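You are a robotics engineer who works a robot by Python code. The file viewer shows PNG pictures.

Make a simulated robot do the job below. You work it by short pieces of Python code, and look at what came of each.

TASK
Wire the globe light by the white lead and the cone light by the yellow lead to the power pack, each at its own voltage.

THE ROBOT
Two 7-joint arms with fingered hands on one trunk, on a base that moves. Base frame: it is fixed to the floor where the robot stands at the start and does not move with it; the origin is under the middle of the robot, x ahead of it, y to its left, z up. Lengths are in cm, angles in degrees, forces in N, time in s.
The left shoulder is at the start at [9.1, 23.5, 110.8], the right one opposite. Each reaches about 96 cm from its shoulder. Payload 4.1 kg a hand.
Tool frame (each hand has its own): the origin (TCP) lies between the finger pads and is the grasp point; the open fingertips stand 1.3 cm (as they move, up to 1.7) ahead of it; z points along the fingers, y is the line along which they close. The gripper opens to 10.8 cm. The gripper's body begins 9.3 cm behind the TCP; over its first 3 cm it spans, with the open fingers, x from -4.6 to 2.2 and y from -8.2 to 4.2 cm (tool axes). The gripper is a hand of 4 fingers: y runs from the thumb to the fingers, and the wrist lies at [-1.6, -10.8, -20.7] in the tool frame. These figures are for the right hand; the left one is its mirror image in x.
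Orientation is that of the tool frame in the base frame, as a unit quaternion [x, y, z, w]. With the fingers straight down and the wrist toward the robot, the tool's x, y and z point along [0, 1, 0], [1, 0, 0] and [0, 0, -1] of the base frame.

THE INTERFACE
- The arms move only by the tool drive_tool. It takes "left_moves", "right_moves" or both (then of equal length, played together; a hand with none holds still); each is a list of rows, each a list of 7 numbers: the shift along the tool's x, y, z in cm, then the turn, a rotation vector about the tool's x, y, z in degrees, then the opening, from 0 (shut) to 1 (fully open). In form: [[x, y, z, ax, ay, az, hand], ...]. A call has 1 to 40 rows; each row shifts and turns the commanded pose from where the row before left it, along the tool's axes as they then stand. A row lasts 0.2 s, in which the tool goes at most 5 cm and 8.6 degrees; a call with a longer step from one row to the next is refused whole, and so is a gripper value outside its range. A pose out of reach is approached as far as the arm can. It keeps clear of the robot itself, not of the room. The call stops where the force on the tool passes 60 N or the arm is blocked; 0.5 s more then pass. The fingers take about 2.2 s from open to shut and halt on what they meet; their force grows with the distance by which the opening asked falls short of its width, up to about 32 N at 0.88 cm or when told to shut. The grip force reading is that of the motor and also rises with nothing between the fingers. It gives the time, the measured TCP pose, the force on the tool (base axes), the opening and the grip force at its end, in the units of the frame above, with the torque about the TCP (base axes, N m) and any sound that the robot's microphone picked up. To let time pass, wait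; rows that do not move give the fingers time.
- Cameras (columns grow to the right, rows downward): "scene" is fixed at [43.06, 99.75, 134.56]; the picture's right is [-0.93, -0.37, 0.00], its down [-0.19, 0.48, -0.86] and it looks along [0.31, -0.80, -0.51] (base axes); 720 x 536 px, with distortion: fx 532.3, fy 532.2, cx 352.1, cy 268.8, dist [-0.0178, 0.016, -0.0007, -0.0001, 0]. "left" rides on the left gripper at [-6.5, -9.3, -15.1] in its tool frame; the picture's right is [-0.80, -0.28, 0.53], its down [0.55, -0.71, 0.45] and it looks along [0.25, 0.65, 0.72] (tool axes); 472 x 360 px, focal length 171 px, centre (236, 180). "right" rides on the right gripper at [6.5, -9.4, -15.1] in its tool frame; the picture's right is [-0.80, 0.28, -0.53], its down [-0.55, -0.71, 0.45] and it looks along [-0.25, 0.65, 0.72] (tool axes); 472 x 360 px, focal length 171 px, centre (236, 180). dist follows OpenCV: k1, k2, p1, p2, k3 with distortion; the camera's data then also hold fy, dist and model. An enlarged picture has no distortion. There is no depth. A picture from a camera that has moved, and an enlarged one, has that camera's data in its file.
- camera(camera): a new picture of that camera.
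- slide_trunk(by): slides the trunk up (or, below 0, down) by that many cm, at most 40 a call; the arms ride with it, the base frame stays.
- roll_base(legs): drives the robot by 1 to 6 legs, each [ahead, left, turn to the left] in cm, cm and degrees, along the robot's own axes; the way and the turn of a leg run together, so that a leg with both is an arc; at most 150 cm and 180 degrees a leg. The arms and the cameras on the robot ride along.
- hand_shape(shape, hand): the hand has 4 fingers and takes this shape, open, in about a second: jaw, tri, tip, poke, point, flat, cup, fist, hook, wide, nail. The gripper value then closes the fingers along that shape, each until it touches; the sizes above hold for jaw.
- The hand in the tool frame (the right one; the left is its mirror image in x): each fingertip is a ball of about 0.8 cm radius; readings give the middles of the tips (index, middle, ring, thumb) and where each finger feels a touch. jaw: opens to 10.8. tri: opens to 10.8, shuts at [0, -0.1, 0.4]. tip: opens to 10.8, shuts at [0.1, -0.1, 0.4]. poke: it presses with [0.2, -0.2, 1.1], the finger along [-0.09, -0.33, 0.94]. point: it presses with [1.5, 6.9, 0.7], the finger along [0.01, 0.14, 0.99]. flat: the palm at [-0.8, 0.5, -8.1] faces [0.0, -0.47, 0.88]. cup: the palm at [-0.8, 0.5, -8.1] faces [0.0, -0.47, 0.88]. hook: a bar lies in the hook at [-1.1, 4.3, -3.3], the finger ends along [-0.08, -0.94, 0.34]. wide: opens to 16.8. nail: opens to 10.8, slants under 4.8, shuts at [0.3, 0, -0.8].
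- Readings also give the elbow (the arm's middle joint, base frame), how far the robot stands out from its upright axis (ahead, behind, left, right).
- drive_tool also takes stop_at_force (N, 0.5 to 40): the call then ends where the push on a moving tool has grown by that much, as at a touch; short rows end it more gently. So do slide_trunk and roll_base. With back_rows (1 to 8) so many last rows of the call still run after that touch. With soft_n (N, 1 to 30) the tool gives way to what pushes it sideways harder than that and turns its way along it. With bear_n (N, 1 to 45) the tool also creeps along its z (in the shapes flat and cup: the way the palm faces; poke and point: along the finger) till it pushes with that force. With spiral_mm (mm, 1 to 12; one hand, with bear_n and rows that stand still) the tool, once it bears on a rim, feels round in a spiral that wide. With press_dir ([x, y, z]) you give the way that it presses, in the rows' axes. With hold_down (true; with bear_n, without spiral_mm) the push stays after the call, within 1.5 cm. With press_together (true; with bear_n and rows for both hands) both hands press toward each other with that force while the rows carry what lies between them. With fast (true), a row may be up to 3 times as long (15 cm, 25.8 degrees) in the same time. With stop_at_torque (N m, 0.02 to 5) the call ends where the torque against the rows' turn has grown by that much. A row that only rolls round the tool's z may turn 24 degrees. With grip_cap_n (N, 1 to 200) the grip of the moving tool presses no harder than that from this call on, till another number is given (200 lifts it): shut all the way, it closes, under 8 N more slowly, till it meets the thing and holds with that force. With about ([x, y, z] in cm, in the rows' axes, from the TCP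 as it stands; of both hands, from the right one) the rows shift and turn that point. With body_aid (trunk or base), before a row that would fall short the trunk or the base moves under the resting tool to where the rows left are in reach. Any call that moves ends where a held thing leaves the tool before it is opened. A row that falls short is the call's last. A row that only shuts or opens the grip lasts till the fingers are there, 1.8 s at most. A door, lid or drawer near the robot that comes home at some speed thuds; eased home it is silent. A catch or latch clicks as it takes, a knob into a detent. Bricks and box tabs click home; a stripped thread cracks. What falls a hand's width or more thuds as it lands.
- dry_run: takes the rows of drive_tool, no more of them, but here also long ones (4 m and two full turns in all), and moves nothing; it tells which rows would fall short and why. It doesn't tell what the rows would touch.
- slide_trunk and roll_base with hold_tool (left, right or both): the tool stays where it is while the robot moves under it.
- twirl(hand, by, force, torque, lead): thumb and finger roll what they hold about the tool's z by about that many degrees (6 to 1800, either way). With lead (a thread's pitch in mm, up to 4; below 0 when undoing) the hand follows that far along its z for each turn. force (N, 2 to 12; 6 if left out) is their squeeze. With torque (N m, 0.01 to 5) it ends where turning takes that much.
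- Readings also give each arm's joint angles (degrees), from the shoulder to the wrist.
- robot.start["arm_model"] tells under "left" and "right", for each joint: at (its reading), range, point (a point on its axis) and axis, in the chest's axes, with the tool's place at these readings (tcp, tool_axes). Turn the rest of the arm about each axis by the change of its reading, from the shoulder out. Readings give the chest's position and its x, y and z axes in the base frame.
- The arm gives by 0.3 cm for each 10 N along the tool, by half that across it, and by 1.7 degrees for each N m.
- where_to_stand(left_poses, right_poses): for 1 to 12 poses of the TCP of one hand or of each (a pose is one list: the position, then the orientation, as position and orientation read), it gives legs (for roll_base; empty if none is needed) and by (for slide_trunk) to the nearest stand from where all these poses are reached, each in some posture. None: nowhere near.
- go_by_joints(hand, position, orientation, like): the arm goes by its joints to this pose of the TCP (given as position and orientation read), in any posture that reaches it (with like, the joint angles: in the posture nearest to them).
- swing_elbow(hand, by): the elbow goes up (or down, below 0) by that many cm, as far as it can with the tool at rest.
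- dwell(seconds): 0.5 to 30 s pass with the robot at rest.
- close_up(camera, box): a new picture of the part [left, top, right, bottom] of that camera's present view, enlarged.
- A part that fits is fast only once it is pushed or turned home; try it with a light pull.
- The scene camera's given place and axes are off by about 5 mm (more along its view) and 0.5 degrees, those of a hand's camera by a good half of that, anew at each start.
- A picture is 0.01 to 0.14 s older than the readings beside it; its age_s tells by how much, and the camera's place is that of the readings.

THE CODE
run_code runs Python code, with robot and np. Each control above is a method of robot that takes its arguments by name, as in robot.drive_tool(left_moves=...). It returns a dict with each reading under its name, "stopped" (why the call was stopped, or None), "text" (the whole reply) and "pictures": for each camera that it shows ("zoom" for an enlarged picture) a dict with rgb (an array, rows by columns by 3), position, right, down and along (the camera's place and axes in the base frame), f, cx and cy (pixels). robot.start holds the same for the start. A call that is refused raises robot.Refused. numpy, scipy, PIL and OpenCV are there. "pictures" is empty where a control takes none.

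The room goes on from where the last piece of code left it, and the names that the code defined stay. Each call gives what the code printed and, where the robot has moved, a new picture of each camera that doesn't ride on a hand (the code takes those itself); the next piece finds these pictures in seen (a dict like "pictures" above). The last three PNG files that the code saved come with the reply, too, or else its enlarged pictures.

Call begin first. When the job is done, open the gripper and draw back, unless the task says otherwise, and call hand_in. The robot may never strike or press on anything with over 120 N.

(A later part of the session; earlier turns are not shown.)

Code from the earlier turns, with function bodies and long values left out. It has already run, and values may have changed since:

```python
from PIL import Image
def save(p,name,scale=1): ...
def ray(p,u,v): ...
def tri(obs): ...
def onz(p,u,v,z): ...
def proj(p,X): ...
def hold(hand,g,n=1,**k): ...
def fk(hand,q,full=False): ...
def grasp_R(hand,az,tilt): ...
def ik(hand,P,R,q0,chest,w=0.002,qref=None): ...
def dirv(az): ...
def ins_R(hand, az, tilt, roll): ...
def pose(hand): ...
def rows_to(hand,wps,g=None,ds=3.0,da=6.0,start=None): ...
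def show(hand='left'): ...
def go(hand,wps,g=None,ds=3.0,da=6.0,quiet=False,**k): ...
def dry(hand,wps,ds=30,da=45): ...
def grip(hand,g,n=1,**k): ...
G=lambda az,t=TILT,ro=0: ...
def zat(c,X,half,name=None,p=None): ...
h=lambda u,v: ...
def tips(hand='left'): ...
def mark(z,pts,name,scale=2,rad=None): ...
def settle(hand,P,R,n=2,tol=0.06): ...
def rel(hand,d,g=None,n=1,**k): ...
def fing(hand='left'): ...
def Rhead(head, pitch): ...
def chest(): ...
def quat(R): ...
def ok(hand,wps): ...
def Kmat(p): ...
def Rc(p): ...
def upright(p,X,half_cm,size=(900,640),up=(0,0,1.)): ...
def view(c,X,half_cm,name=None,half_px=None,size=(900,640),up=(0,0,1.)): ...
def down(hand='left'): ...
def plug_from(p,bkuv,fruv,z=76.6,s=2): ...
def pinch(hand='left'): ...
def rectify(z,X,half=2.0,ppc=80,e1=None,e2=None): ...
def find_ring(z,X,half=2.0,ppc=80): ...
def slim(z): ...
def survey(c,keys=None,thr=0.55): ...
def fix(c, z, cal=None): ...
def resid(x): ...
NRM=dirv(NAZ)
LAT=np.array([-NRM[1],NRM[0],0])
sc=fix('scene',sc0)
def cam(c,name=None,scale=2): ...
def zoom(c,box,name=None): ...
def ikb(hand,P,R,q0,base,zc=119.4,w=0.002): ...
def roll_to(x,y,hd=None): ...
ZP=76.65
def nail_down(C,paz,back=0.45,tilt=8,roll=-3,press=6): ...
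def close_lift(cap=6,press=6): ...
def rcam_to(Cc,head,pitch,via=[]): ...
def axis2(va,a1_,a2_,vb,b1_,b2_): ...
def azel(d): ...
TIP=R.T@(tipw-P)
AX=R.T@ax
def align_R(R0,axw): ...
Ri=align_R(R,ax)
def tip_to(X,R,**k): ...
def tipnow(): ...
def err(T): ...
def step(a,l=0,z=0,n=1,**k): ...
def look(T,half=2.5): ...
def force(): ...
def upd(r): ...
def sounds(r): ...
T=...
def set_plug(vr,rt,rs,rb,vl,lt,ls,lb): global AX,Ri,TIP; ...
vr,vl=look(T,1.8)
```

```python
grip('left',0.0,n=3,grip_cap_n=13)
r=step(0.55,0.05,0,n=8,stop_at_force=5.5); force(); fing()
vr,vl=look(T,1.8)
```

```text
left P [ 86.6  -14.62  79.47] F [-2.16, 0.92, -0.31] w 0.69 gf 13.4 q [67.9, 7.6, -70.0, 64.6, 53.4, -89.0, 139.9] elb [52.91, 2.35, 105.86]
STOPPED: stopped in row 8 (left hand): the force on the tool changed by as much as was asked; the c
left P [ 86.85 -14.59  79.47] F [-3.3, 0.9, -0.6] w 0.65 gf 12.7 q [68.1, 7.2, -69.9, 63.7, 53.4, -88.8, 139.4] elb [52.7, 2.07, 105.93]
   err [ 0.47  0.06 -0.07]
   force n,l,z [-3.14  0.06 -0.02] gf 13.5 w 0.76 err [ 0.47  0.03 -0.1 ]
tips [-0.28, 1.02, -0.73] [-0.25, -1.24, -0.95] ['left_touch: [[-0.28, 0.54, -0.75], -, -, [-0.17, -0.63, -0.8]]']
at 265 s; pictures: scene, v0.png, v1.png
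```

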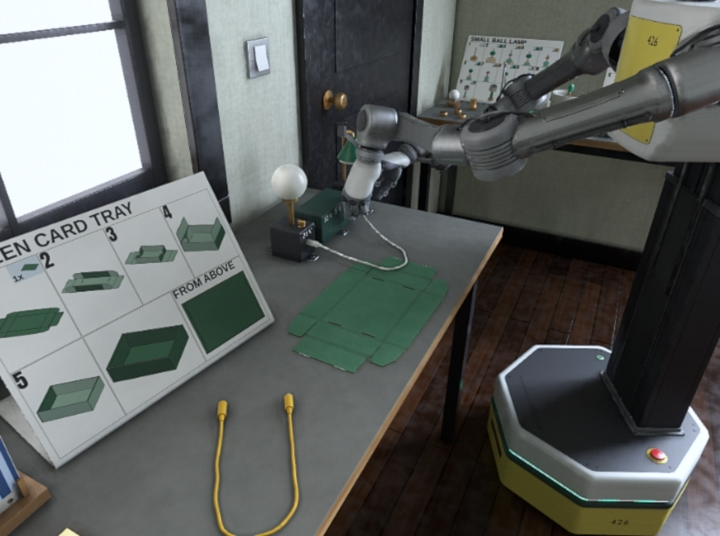

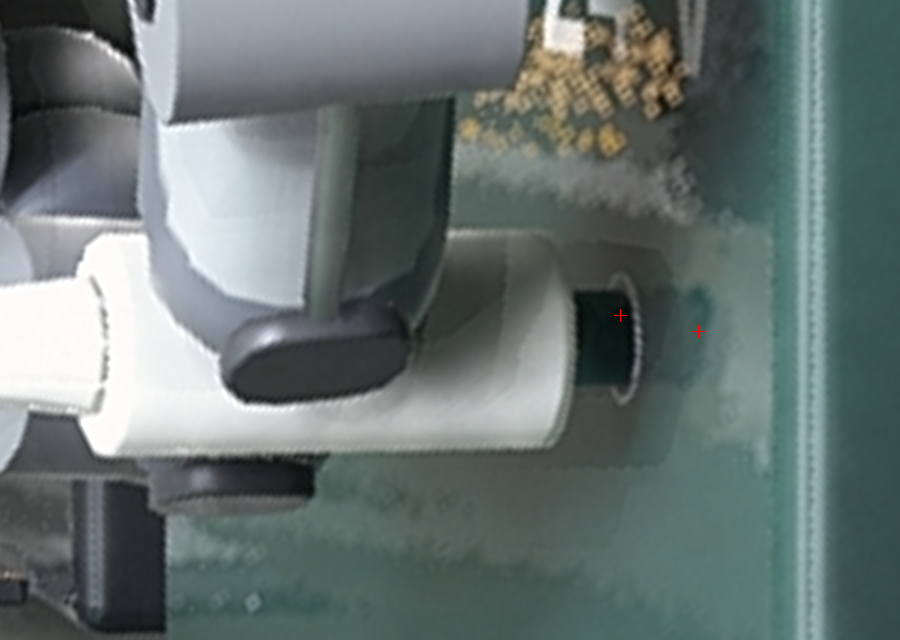

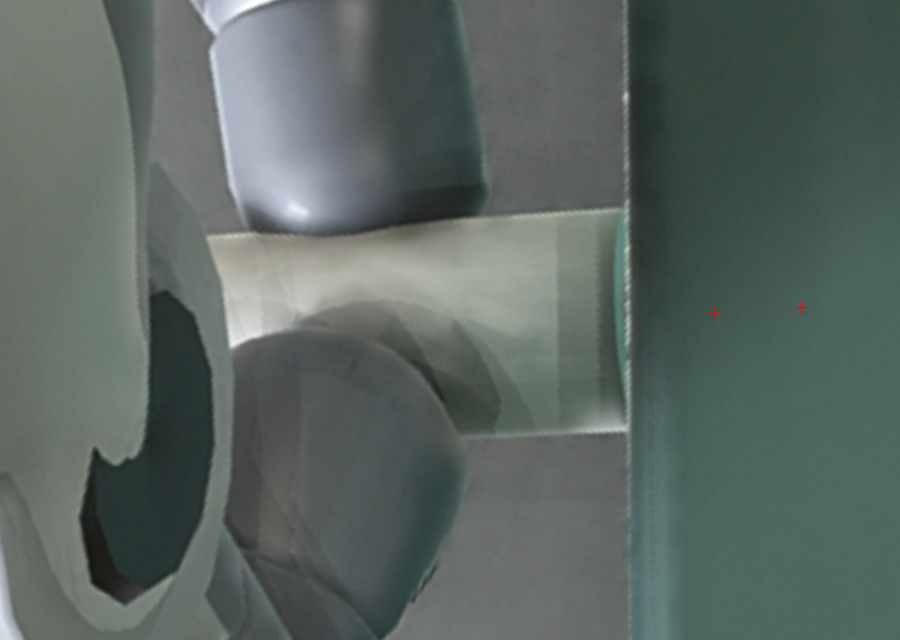

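```python
step(-0.1,0,0,n=1)
grip('left',0.18)
view('right',T-NRM*2,2.5,'v2.png')
P,R=pose('left'); zt=R[:,2]-NRM*(R[:,2]@NRM); zt/=np.linalg.norm(zt); d=zt*0.25+[0,0,-0.15]
step(-1.75,d@LAT,d[2],n=3)
grip('left',0.0,n=4,grip_cap_n=8); force(); fing()
vr,vl=look(T-NRM*1.0)
```

```text
left P [ 86.81 -14.64  79.43] F [0.4, 1.8, 0.5] w 0.75 gf 13.0 q [68.0, 7.3, -69.9, 63.9, 53.3, -88.9, 139.6] elb [53.05, 2.43, 105.97]
   err [ 0.44  0.   -0.11]
left P [ 86.67 -14.65  79.45] F [-0.12, 0.13, -0.13] w 2.05 gf 0.1 q [68.0, 7.3, -69.9, 64.0, 53.4, -88.9, 139.6] elb [52.96, 1.98, 105.66]
left P [ 84.96 -14.48  79.07] F [-0.3, -0.9, 0.7] w 2.05 gf 0.0 q [66.0, 9.3, -69.7, 69.5, 52.4, -90.9, 141.9] elb [52.27, 3.47, 104.94]
   err [-1.41 -0.   -0.49]
left P [ 84.95 -14.49  79.09] F [-0.62, -0.06, -0.08] w 0.06 gf 7.7 q [66.0, 9.3, -69.7, 69.4, 52.5, -90.9, 141.8] elb [52.16, 3.39, 104.77]
   force n,l,z [-2.28 -0.09 -0.23] gf 8.4 w 0.09 err [-1.43 -0.   -0.48]
tips [-0.38, 0.82, -0.66] [-0.21, -1.0, -0.95] ['left_touch: [[-0.34, 0.32, -0.8], -, -, [-0.29, -0.4, -0.91]]']
at 271 s; pictures: scene, v2.png, v0.png, v1.png
```

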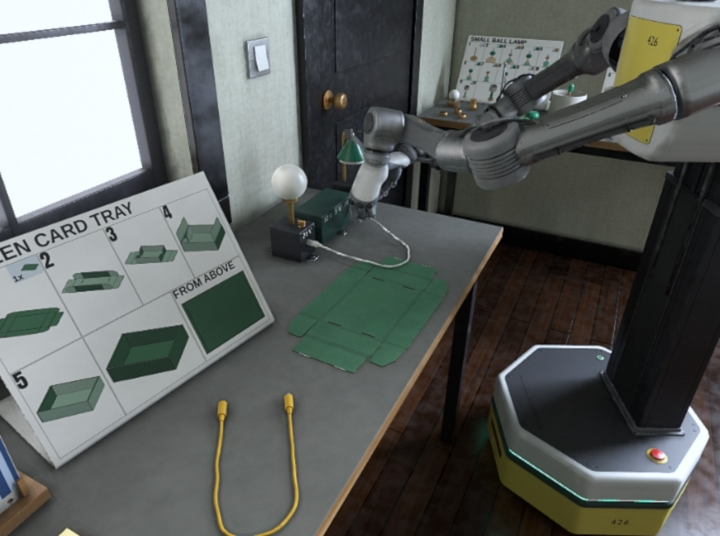

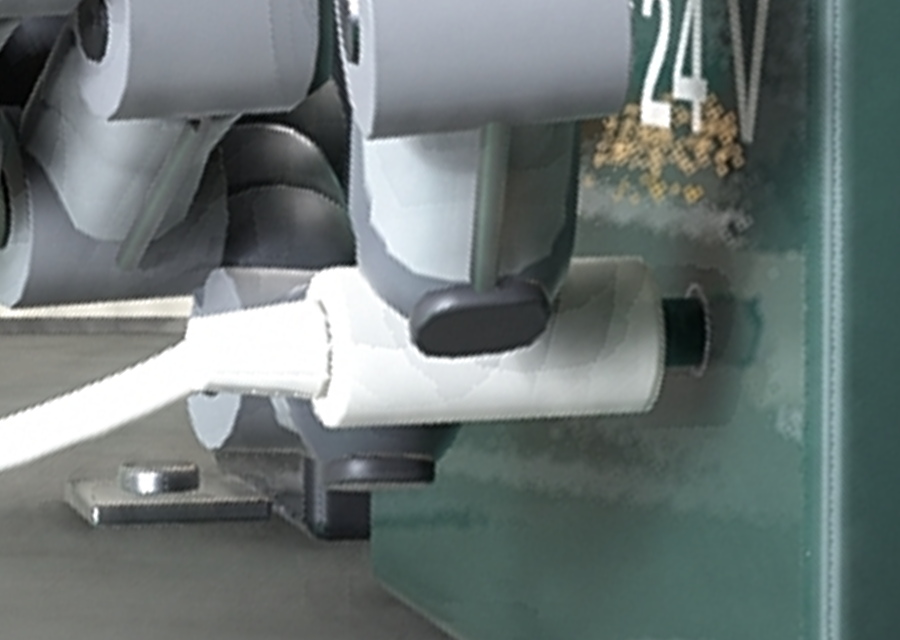

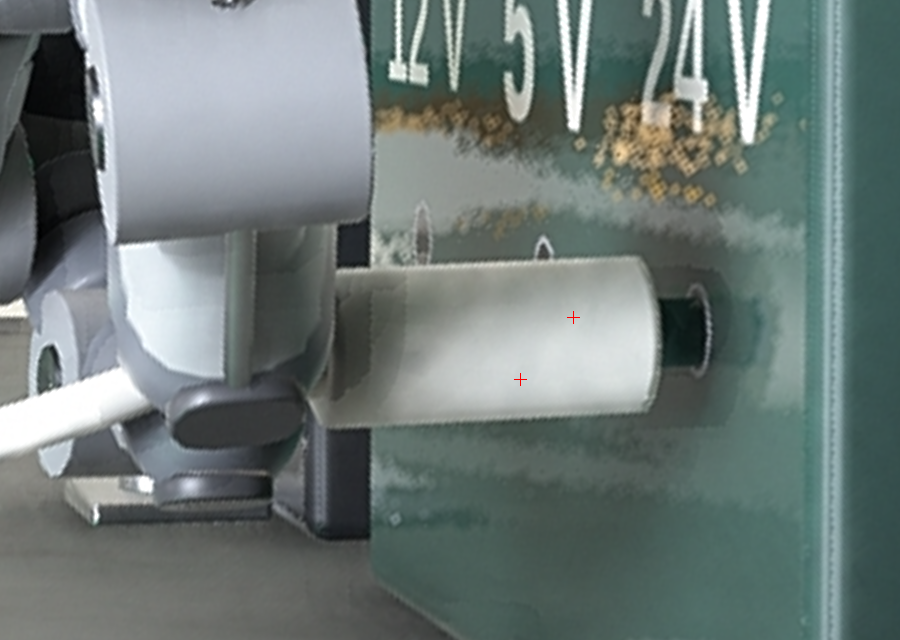

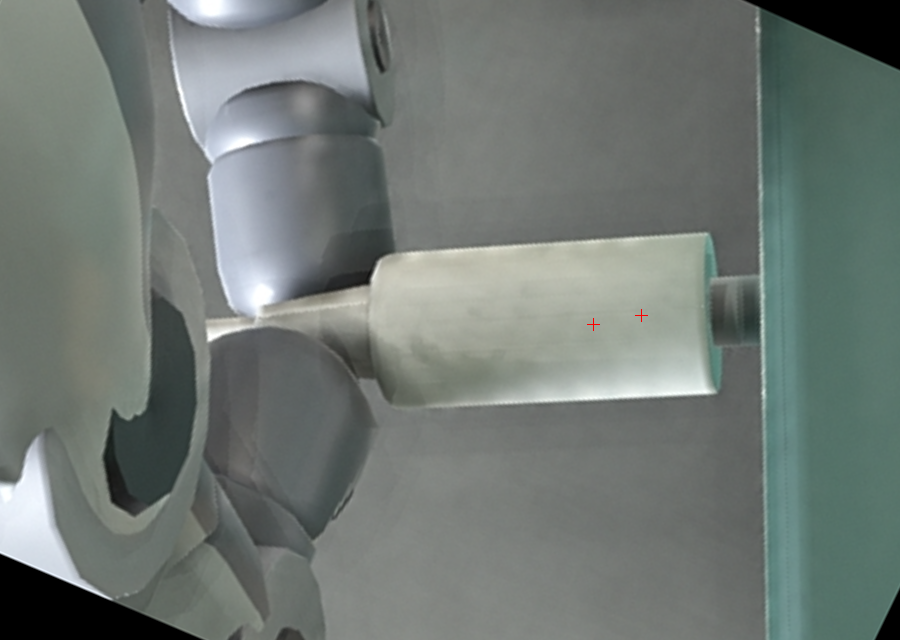

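```python
grip('left',0.0,n=3,grip_cap_n=16)
step(0,0.07,0.1,n=2); force()
r=step(0.95,0,0,n=12,stop_at_force=14); force(); fing()
vr,vl=look(T-NRM*1.0)
```

```text
left P [ 84.95 -14.5   79.09] F [-1.96, 0.09, -0.35] w 0.01 gf 16.3 q [66.0, 9.3, -69.7, 69.4, 52.4, -90.9, 141.8] elb [52.3, 3.88, 104.91]
left P [ 85.04 -14.53  79.09] F [-3.9, 0.7, 0.3] w 0.03 gf 15.8 q [66.1, 9.3, -69.6, 69.4, 52.5, -90.9, 141.8] elb [52.05, 3.75, 104.84]
   err [-1.33 -0.04 -0.47]
   force n,l,z [-3.84  0.02  0.07] gf 15.8 w 0.0 err [-1.33 -0.04 -0.46]
   >>> heard: snap
left P [ 85.61 -14.54  79.18] F [-11.3, 0.6, 0.1] w 0.0 gf 15.8 q [66.7, 8.3, -69.6, 66.7, 52.8, -90.1, 140.6] elb [52.66, 2.96, 105.56]
   err [-0.76 -0.   -0.39]
   force n,l,z [-11.83   0.07  -0.57] gf 16.0 w 0.0 err [-0.76 -0.   -0.37]
tips [-0.32, 0.82, -0.74] [-0.15, -0.93, -0.93] ['left_touch: [[-0.29, 0.34, -0.83], -, -, [-0.38, -0.27, -0.91]]']
at 277 s; pictures: scene, v0.png, v1.png
```

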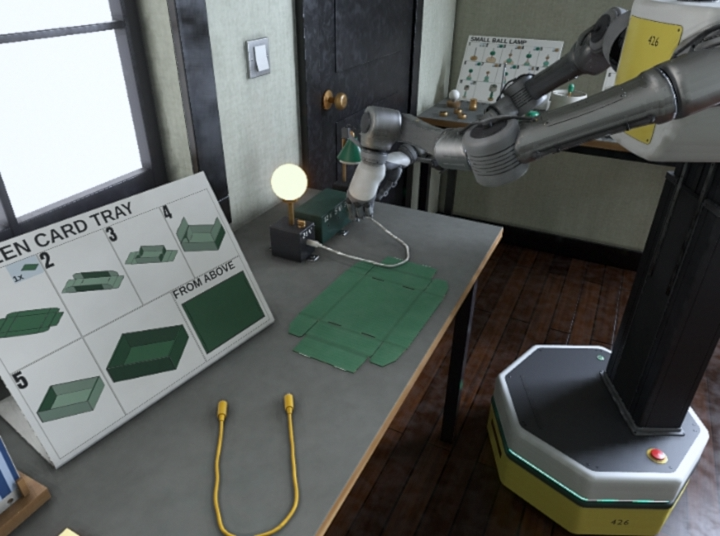

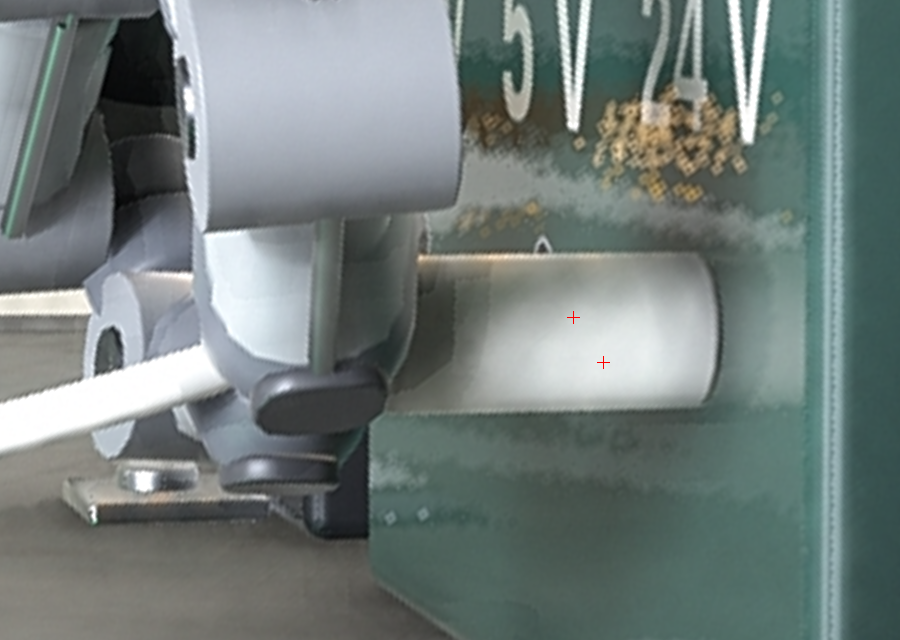

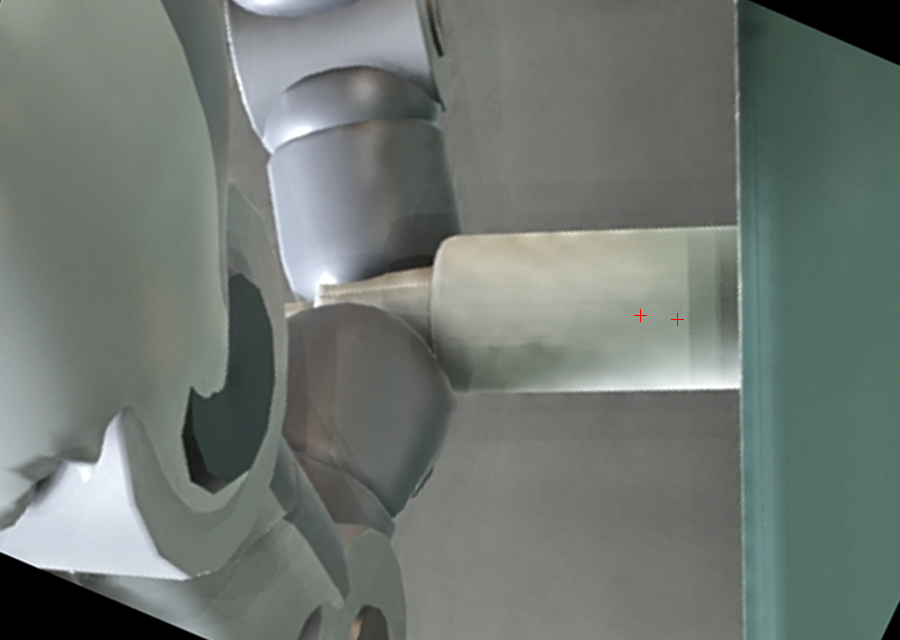

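```python
step(-0.4,0,0,n=3); force()
grip('left',0.22)
P,R=pose('left'); rel('left',-R[:,2]*4-NRM*0.7,n=3); step(-6,0,5,n=3)
view('scene',[80,-8,79],11,'v0.png')
wp=[([70,0,100],G(300,8))]
if ok('left',wp): go('left',wp)
wp=[([86,-50,80],Rhead(45,25)),([78,-56,104],Rhead(20,10))]
if ok('right',wp): go('right',wp)
zy=zoom('scene',[195,370,315,460],'zy.png')
for n,uv in [('y1tip',(170,175)),('y1back',(161,277)),('y2tip',(558,134)),('y2back',(566,233))]:
    print(n,onz(zy,*uv,ZP))
for uv in [(503,228),(325,530),(275,321),(55,468),(250,536)]: print(uv,onz(sc,*uv,76))
```

```text
left P [ 85.62 -14.61  79.19] F [-4.7, -0.7, -1.1] w 0.0 gf 15.8 q [66.5, 8.6, -69.4, 67.4, 52.6, -90.4, 140.8] elb [52.42, 3.17, 104.89]
   err [-0.74 -0.07 -0.38]
   force n,l,z [-5.03 -0.63 -0.86] gf 15.9 w 0.0 err [-0.75 -0.07 -0.38]
left P [ 85.61 -14.61  79.15] F [-0.66, -0.22, -0.16] w 2.31 gf 0.1 q [66.5, 8.6, -69.4, 67.6, 52.6, -90.5, 140.9] elb [52.2, 3.03, 105.2]
left P [ 84.5  -12.83  82.81] F [-0.3, 0.4, -0.2] w 2.3 gf 0.0 q [66.7, 13.1, -66.5, 75.7, 53.5, -95.5, 142.1] elb [52.01, 6.34, 105.87]
left P [ 78.48 -12.07  87.78] F [0.4, 0.2, 0.1] w 2.3 gf 0.0 q [64.4, 20.3, -62.9, 95.8, 55.7, -105.8, 150.4] elb [50.0, 10.84, 105.94]
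   err [-8.09  1.8   8.22]
left P [ 70.15  -0.19 100.23] F [-0.6, 0.3, -0.1] w 2.3 gf 0.1 q [69.2, 53.4, -69.8, 132.1, 43.7, -90.4, 104.4] elb [39.46, 26.84, 116.98]
right P [ 78.09 -56.15 104.07] F [-0.3, 0.5, -0.3] w 2.28 gf 0.0 q [-48.9, 94.3, 38.4, 140.2, 48.3, -46.4, 60.5] elb [40.99, -87.06, 125.61]
y1tip [83.23 50.74 76.65]
y1back [81.46 53.82 76.65]
y2tip [74.7  45.73 76.65]
y2back [72.87 48.8  76.65]
(503, 228) [ 51.98 -27.79  76.  ]
(325, 530) [60.16 64.21 76.  ]
(275, 321) [86.17 29.02 76.  ]
(55, 468) [97.27 69.37 76.  ]
(250, 536) [68.06 68.17 76.  ]
at 291 s; pictures: scene, v0.png, zy.png
```

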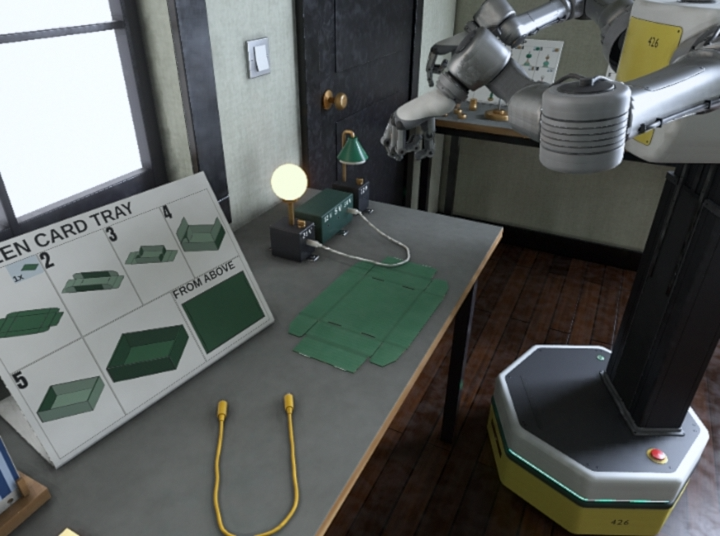

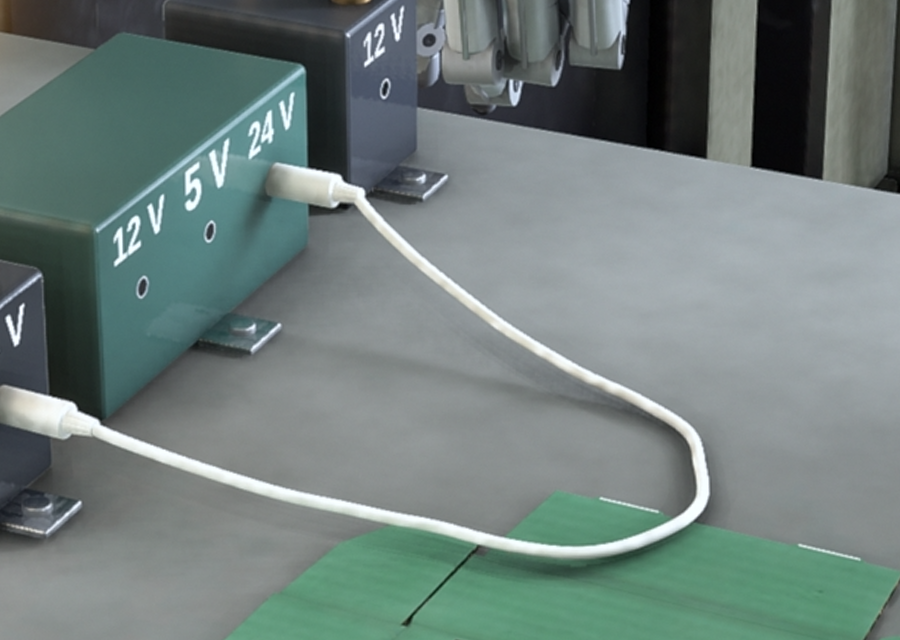

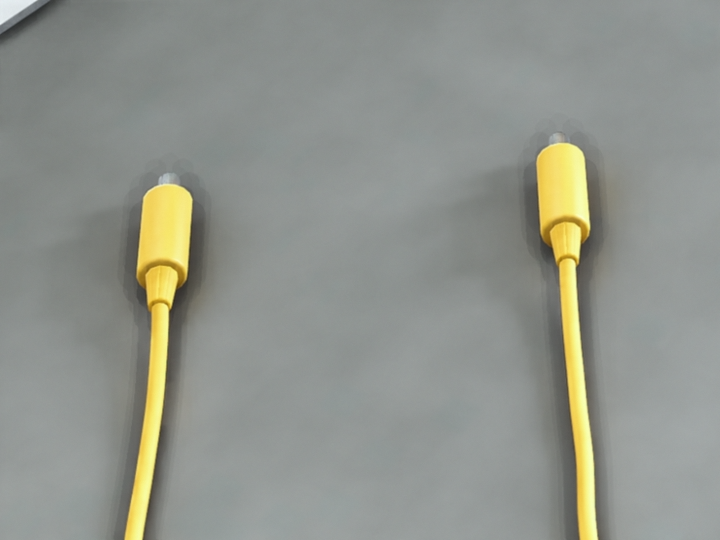

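```python
wp=[([76,-56,113],Rhead(20,5))]
if ok('right',wp): go('right',wp)
roll_to(18,12); show(); show('right')
upd(robot.swing_elbow(hand='left',by=-12))
Y2=np.array([73.55,47.65,ZP]); yaz=301
Rg=G(yaz,8,-2); Ph=Y2+Rg[:,1]*4.5-dirv(yaz)*1+[0,0,5]
wp=[(Ph+[0,0,8],Rg),(Ph,Rg)]
if ok('left',wp): go('left',wp)
upd(robot.dwell(seconds=0.5))
a1=zat('left',Y2,35,'a1.png'); cam('left','l.png');
```

```text
right P [ 75.88 -55.93 112.93] F [-1.1, 0.5, 0.3] w 2.28 gf 0.0 q [-44.1, 94.5, 58.3, 140.3, 76.6, -64.2, 49.7] elb [41.81, -86.82, 126.23]
[18.59, 11.33, 20.0] [65.3, 28.9, 52.6, 69.5]
left P [ 70.47  41.28 100.16] F [0.5, 0.7, 0.7] w 2.3 gf 0.1 q [69.8, 53.7, -69.2, 132.1, 44.8, -90.5, 104.1] elb [40.16, 68.67, 116.97]
right P [ 76.05 -14.33 112.98] F [-0.4, 0.6, -0.2] w 2.28 gf 0.0 q [-44.1, 94.6, 58.3, 140.2, 76.5, -64.2, 49.7] elb [41.66, -45.42, 126.15]
left P [76.95 50.95 81.81] F [-0.5, -0.5, 0.4] w 2.34 gf 0.1 q [41.2, 41.7, -56.2, 104.5, 20.7, -74.0, 80.2] elb [34.9, 64.9, 99.0]
at 299 s; pictures: scene, a1.png, l.png
```

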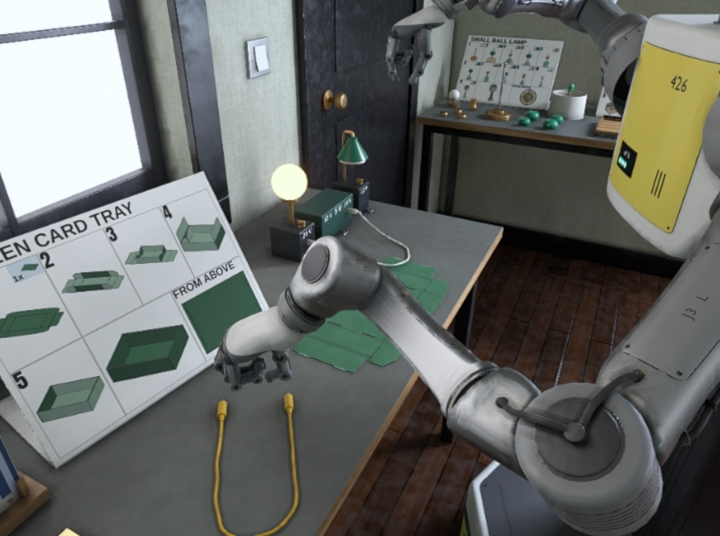

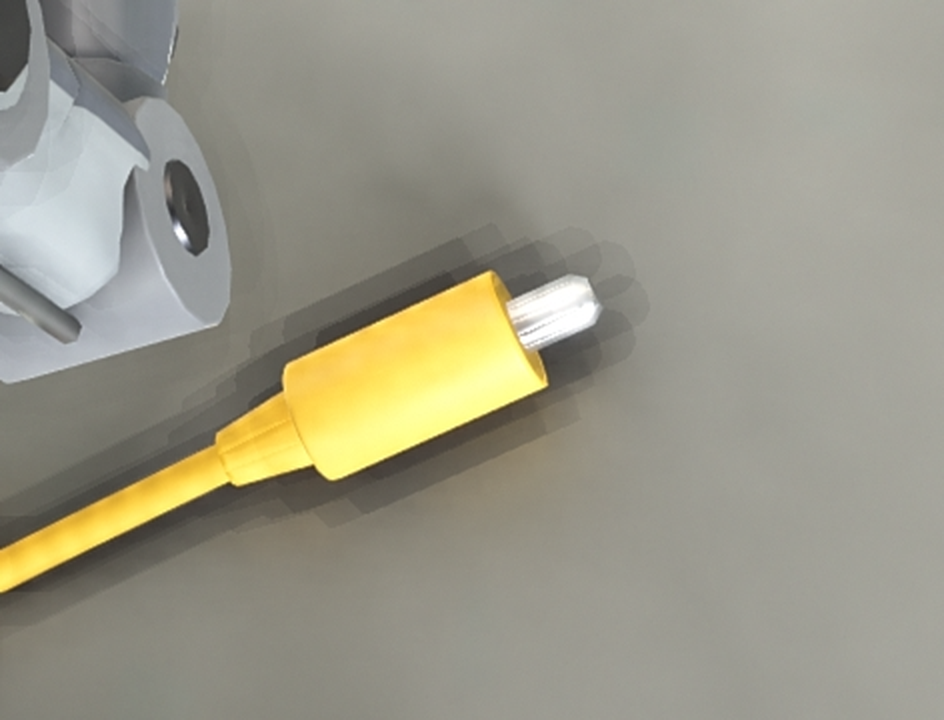

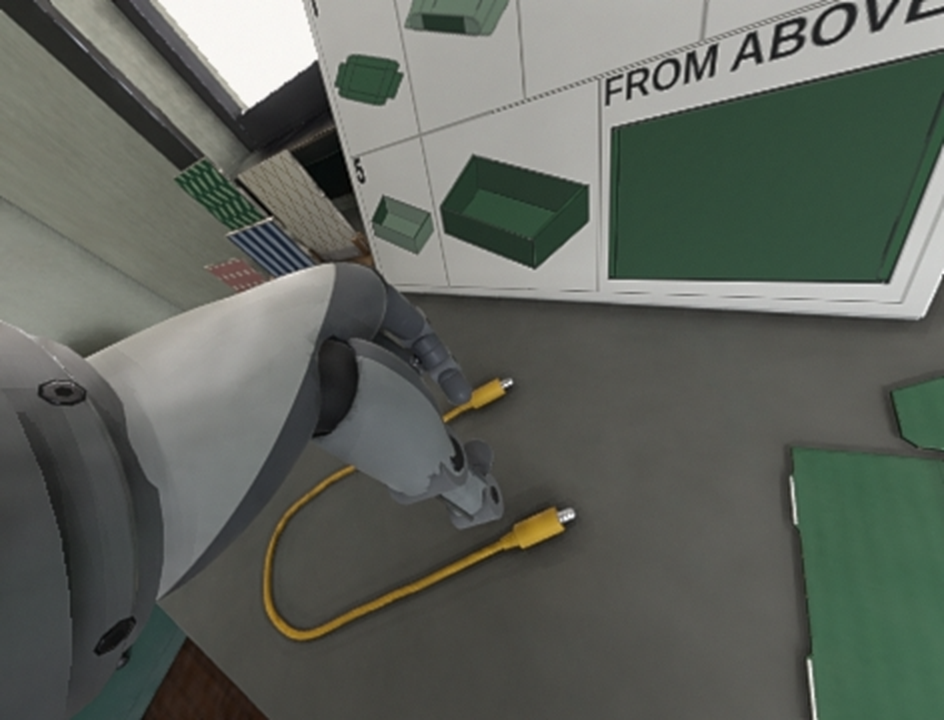

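```python
C,paz,L=plug_from(a1,(309,423),(520,328),ZP); print(C,paz,L)
nail_down(C,paz,back=0.38,tilt=8,roll=-2)
b1=zat('left',C,40); mark(b1,tips()[[0,3]],'b1.png',rad=0.8)
view('scene',C,3.5,'v0.png');
```

```text
[73.29 48.28 76.65] 300.4670422374135 2.605504964231855
STOPPED: stopped in row 9 (left hand): the force on the tool changed by as much as was asked; the c
left P [72.87 48.72 76.09] F [0.6, -0.3, 0.3] w 2.31 gf 0.1 q [34.1, 40.9, -59.0, 106.1, 12.6, -71.1, 83.6] elb [31.15, 63.91, 96.19]
left P [73.02 48.73 75.97] F [-0.79, 0.27, 5.07] w 2.43 gf 0.0 q [34.1, 40.7, -59.0, 105.8, 12.5, -70.9, 83.5] elb [31.13, 63.78, 95.83]
tips [-0.23, 1.96, -0.78] [0.06, -1.93, -0.91] ['left_touch: [[0.02, 1.62, 0.15], -, -, [0.42, -1.49, -0.03]]']
at 305 s; pictures: scene, b1.png, v0.png
```

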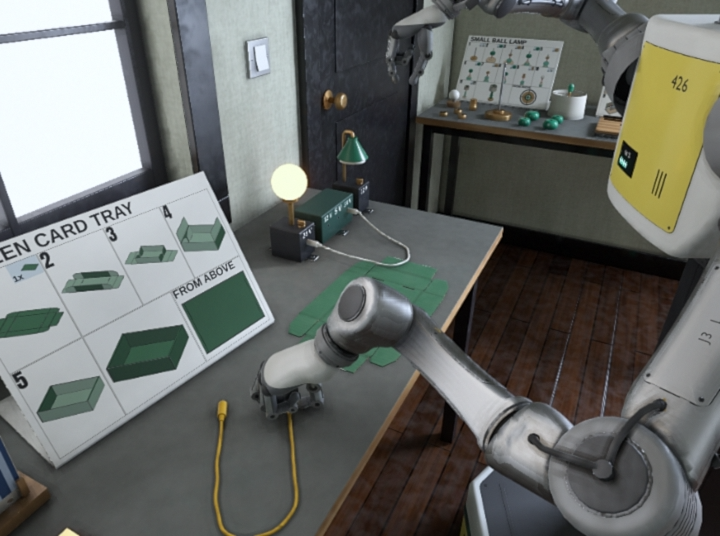

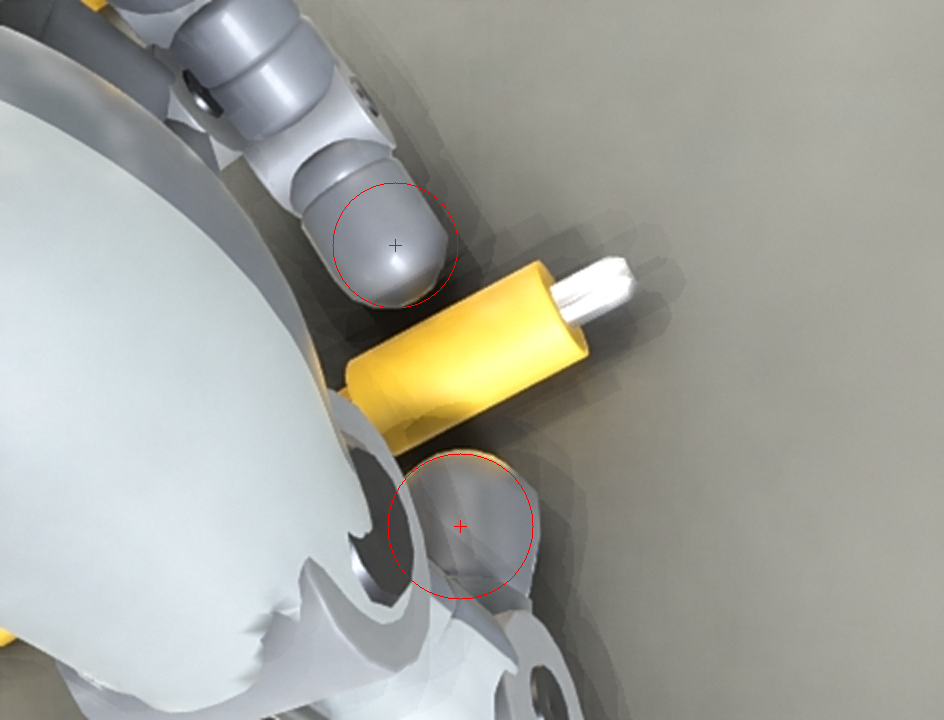

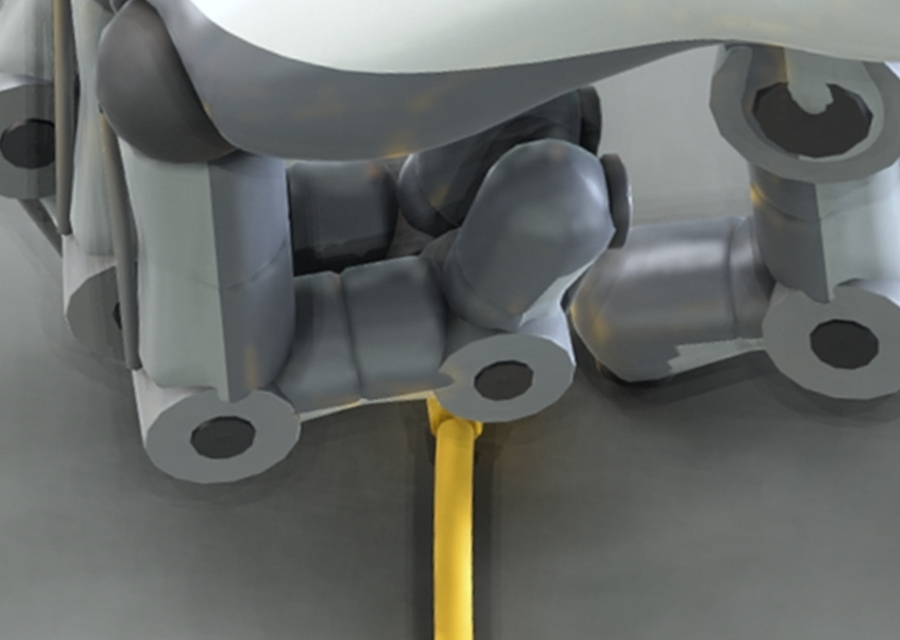

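```python
r=close_lift()
if not r['stopped'] and r['left_gripper_width']>0.6:
    grip('left',0.0,n=3,grip_cap_n=9); fing()
    b1=zat('left',tips()[[0,3]].mean(0),35,'b1.png')
    wp=[([74,49,90],G(300,8)),([77,50,108],G(300,8)),([78,50,117],G(300,8))]
    if ok('left',wp): go('left',wp,ds=1.2,da=4); fing()
    b2=zat('left',tips()[[0,3]].mean(0),35,'b2.png')
```

```text
left P [73.05 48.76 76.07] F [0.06, 0.76, 5.34] w 0.73 gf 5.6 q [34.1, 40.7, -58.9, 105.7, 12.4, -70.8, 83.5] elb [30.87, 63.52, 95.71]
tips [-0.29, 1.24, -0.74] [-0.1, -1.39, -0.85] ['left_touch: [[-0.11, 0.81, -0.15], -, -, [0.09, -0.72, -0.28]]']
left P [73.   48.57 77.07] F [-0.2, -1.0, 0.5] w 0.83 gf 5.9 q [34.5, 41.1, -58.4, 107.2, 13.2, -72.3, 83.3] elb [31.58, 64.07, 96.32]
tips [-0.32, 1.14, -0.83] [-0.1, -1.39, -0.85] ['left_touch: [[-0.31, 0.59, -0.62], -, -, [-0.1, -0.57, -0.81]]']
left P [73.   48.58 77.06] F [0.13, -0.06, 0.03] w 0.81 gf 8.7 q [34.5, 41.1, -58.4, 107.1, 13.2, -72.2, 83.2] elb [31.58, 64.07, 96.32]
tips [-0.32, 1.14, -0.83] [-0.21, -1.24, -0.91] ['left_touch: [[-0.26, 0.55, -0.8], -, -, [-0.24, -0.61, -0.75]]']
left P [ 78.06  49.96 117.02] F [0.6, 0.3, 0.1] w 0.74 gf 4.0 q [73.1, 48.6, -40.2, 110.0, 57.3, -101.7, 75.2] elb [43.16, 66.62, 118.76]
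tips [-0.33, 1.05, -0.75] [-0.09, -1.3, -0.85] ['left_touch: [[-0.21, 0.69, -0.68], -, -, [-0.24, -0.59, -0.77]]']
at 315 s; pictures: scene, b1.png, b2.png
```

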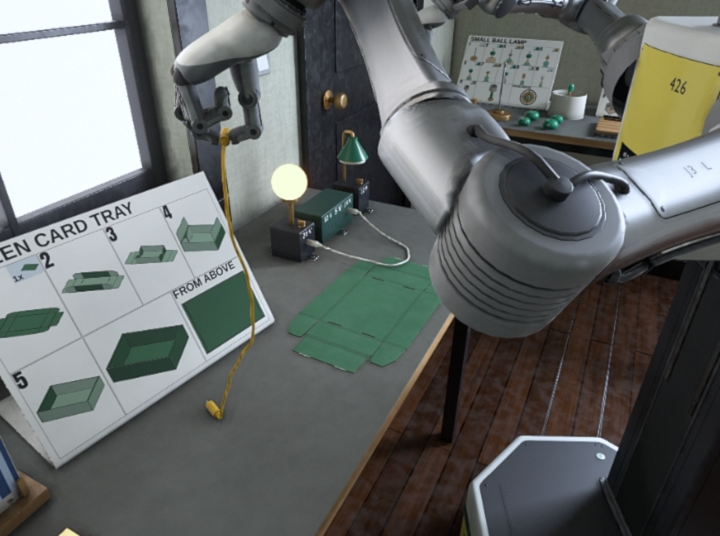

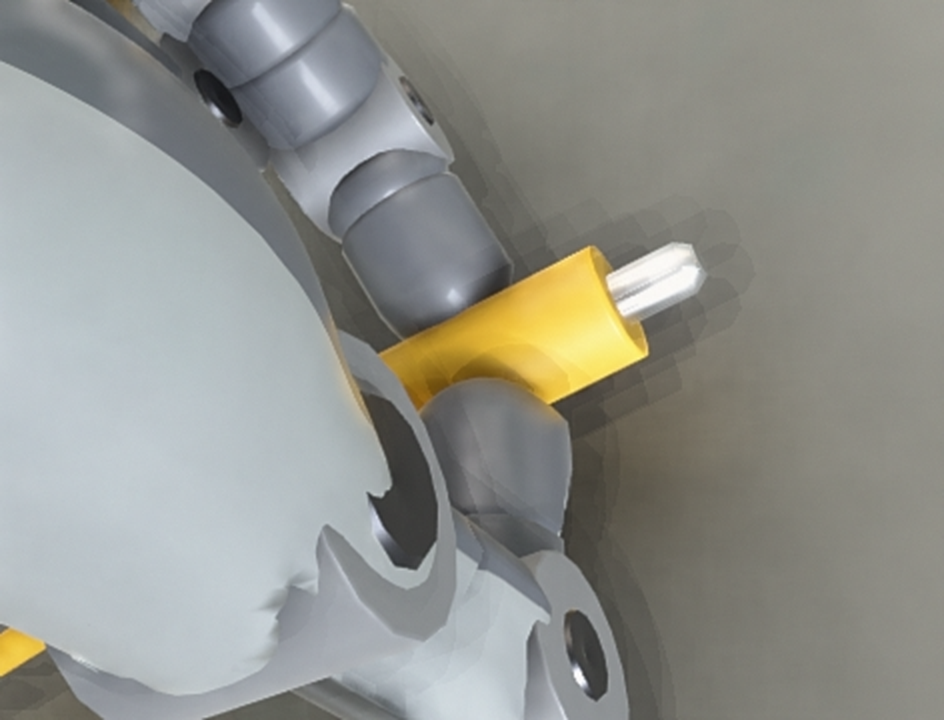

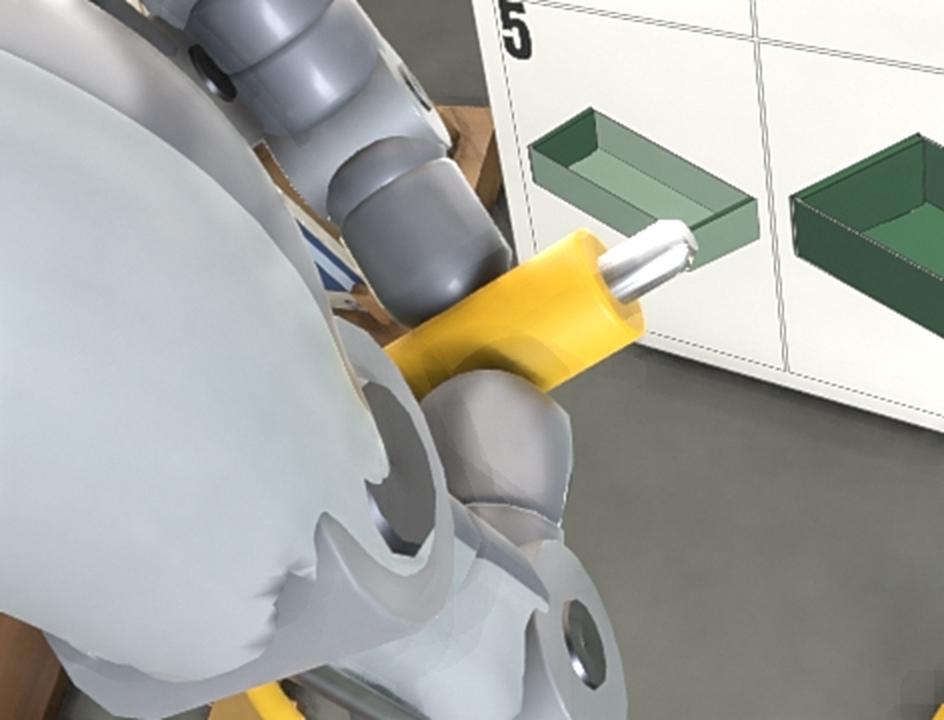

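```python
def inhand(name=None):
    P,R=pose('left'); return view('left',P+R@np.array([-1.0,0,-0.7]),2.2,name,size=(600,440),up=R[:,1])['rgb']
ims=[inhand()]
upd(robot.dwell(seconds=3)); show(); fing(); ims.append(inhand())
grip('left',0.0,n=4,grip_cap_n=11); fing(); upd(robot.dwell(seconds=2)); show(); ims.append(inhand())
Image.fromarray(np.hstack(ims)).save('s.png')
view('scene',tips()[[0,3]].mean(0),4,'v0.png');
```

```text
left P [ 78.08  49.95 117.  ] F [-0.23, 0.05, -0.21] w 0.74 gf 4.5 q [73.1, 48.5, -40.2, 110.1, 57.2, -101.7, 75.3] elb [43.4, 66.5, 118.81]
tips [-0.33, 1.05, -0.75] [-0.09, -1.3, -0.85] ['left_touch: [[-0.18, 0.66, -0.63], -, -, [-0.19, -0.62, -0.7]]']
left P [ 78.08  49.95 117.  ] F [-0.18, -0.11, -0.42] w 0.77 gf 5.3 q [73.1, 48.5, -40.2, 110.1, 57.2, -101.7, 75.3] elb [43.4, 66.5, 118.81]
tips [-0.33, 1.05, -0.75] [-0.09, -1.3, -0.85] ['left_touch: [[-0.36, 0.43, -0.74], -, -, [-0.1, -0.63, -0.69]]']
left P [ 78.08  49.95 117.  ] F [-0.08, 0.09, -0.2] w 0.61 gf 4.8 q [73.1, 48.5, -40.2, 110.1, 57.2, -101.7, 75.3] elb [43.4, 66.5, 118.81]
at 325 s; pictures: scene, s.png, v0.png
```

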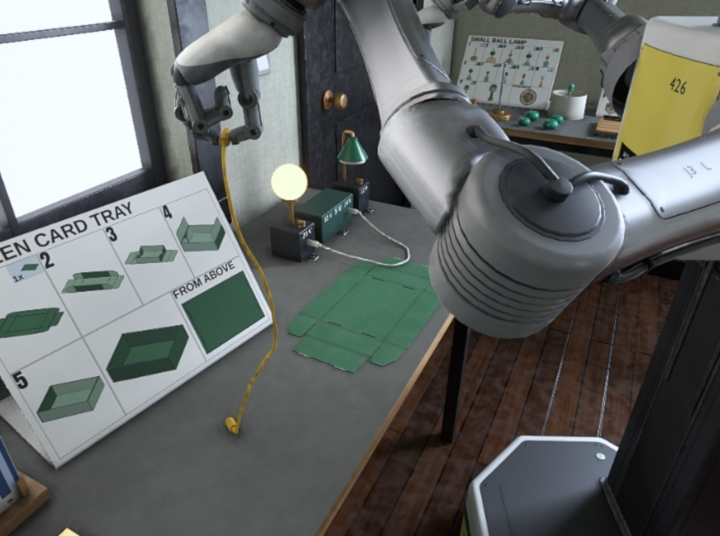

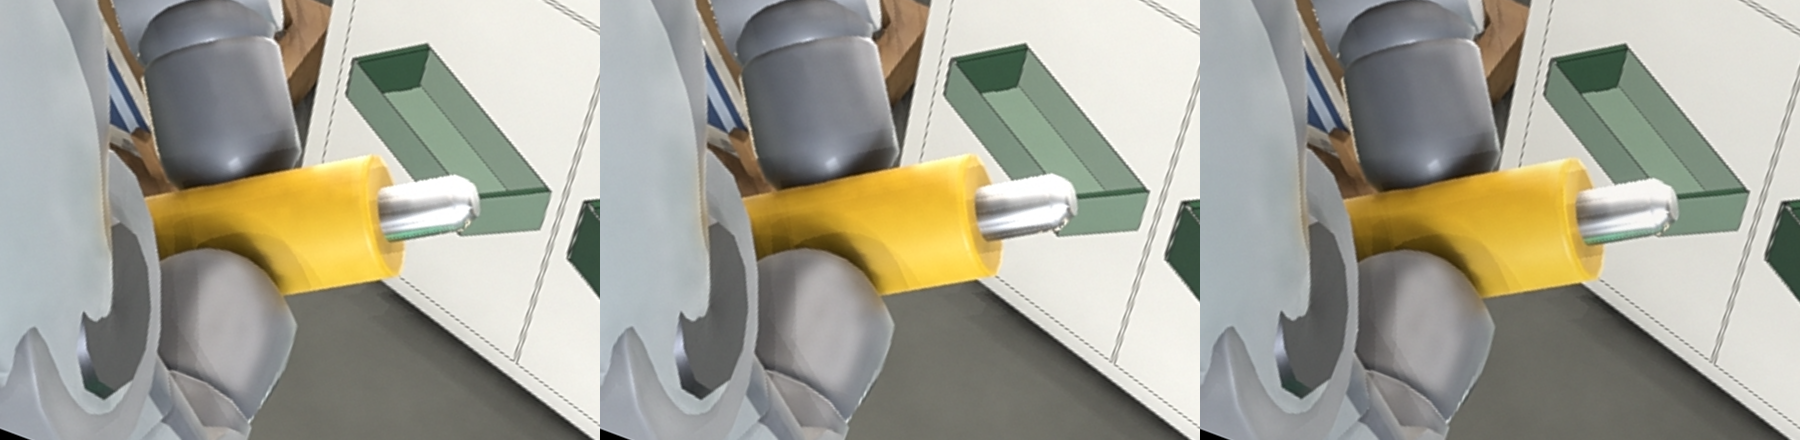

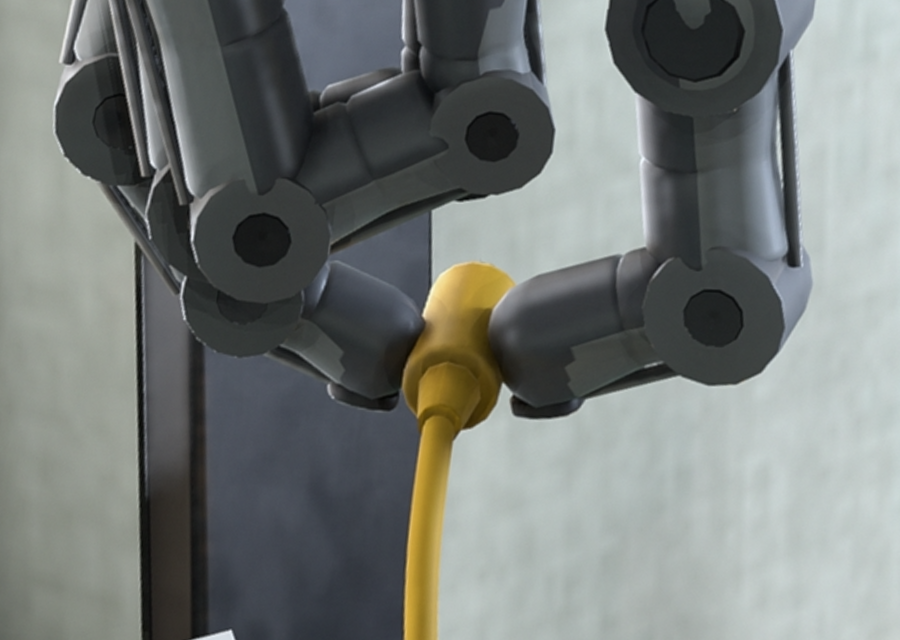

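```python
Rg=G(300,8,-2)
wp=[([76,48,100],Rg),([74.5,46,85],Rg),([74.5,46,77.2],Rg)]
if ok('left',wp): go('left',wp,ds=1.8); fing()
rel('left',[0,0,-1.3],n=10,stop_at_force=2.5)
grip('left',0.2)
P,R=pose('left'); rel('left',[0,0,2.0],n=2); rel('left',R[:,1]*4.5+[0,0,3.5],n=2)
upd(robot.dwell(seconds=0.5))
a1=zat('left',[74.8,45.5,ZP],35,'a1.png')
```

```text
left P [74.4  45.92 77.02] F [-0.7, 0.0, 0.1] w 0.76 gf 5.2 q [38.1, 39.2, -62.6, 106.0, 13.2, -73.3, 86.6] elb [33.86, 63.12, 96.89]
tips [-0.33, 1.05, -0.75] [-0.09, -1.3, -0.85] ['left_touch: [[-0.31, 0.52, -0.74], -, -, [-0.2, -0.55, -0.73]]']
STOPPED: stopped in row 10 (left hand): the force on the tool changed by as much as was asked; the 
left P [74.35 45.89 76.08] F [-0.2, 0.0, 0.6] w 0.87 gf 6.1 q [37.5, 38.6, -62.8, 104.6, 12.4, -72.0, 86.6] elb [33.4, 62.88, 96.45]
left P [74.36 45.9  76.06] F [0.11, -0.02, 0.39] w 2.28 gf 0.1 q [37.4, 38.6, -62.8, 104.5, 12.3, -72.0, 86.6] elb [33.4, 62.88, 96.45]
left P [74.3  46.04 78.08] F [0.4, 0.5, -0.3] w 2.29 gf 0.1 q [38.4, 39.3, -61.7, 106.9, 13.9, -74.2, 86.0] elb [33.84, 63.49, 96.78]
left P [78.03 48.22 81.6 ] F [0.4, 0.3, -0.1] w 2.29 gf 0.1 q [43.3, 39.5, -58.8, 103.1, 20.3, -73.8, 81.9] elb [36.23, 63.51, 99.08]
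at 337 s; pictures: scene, a1.png
```

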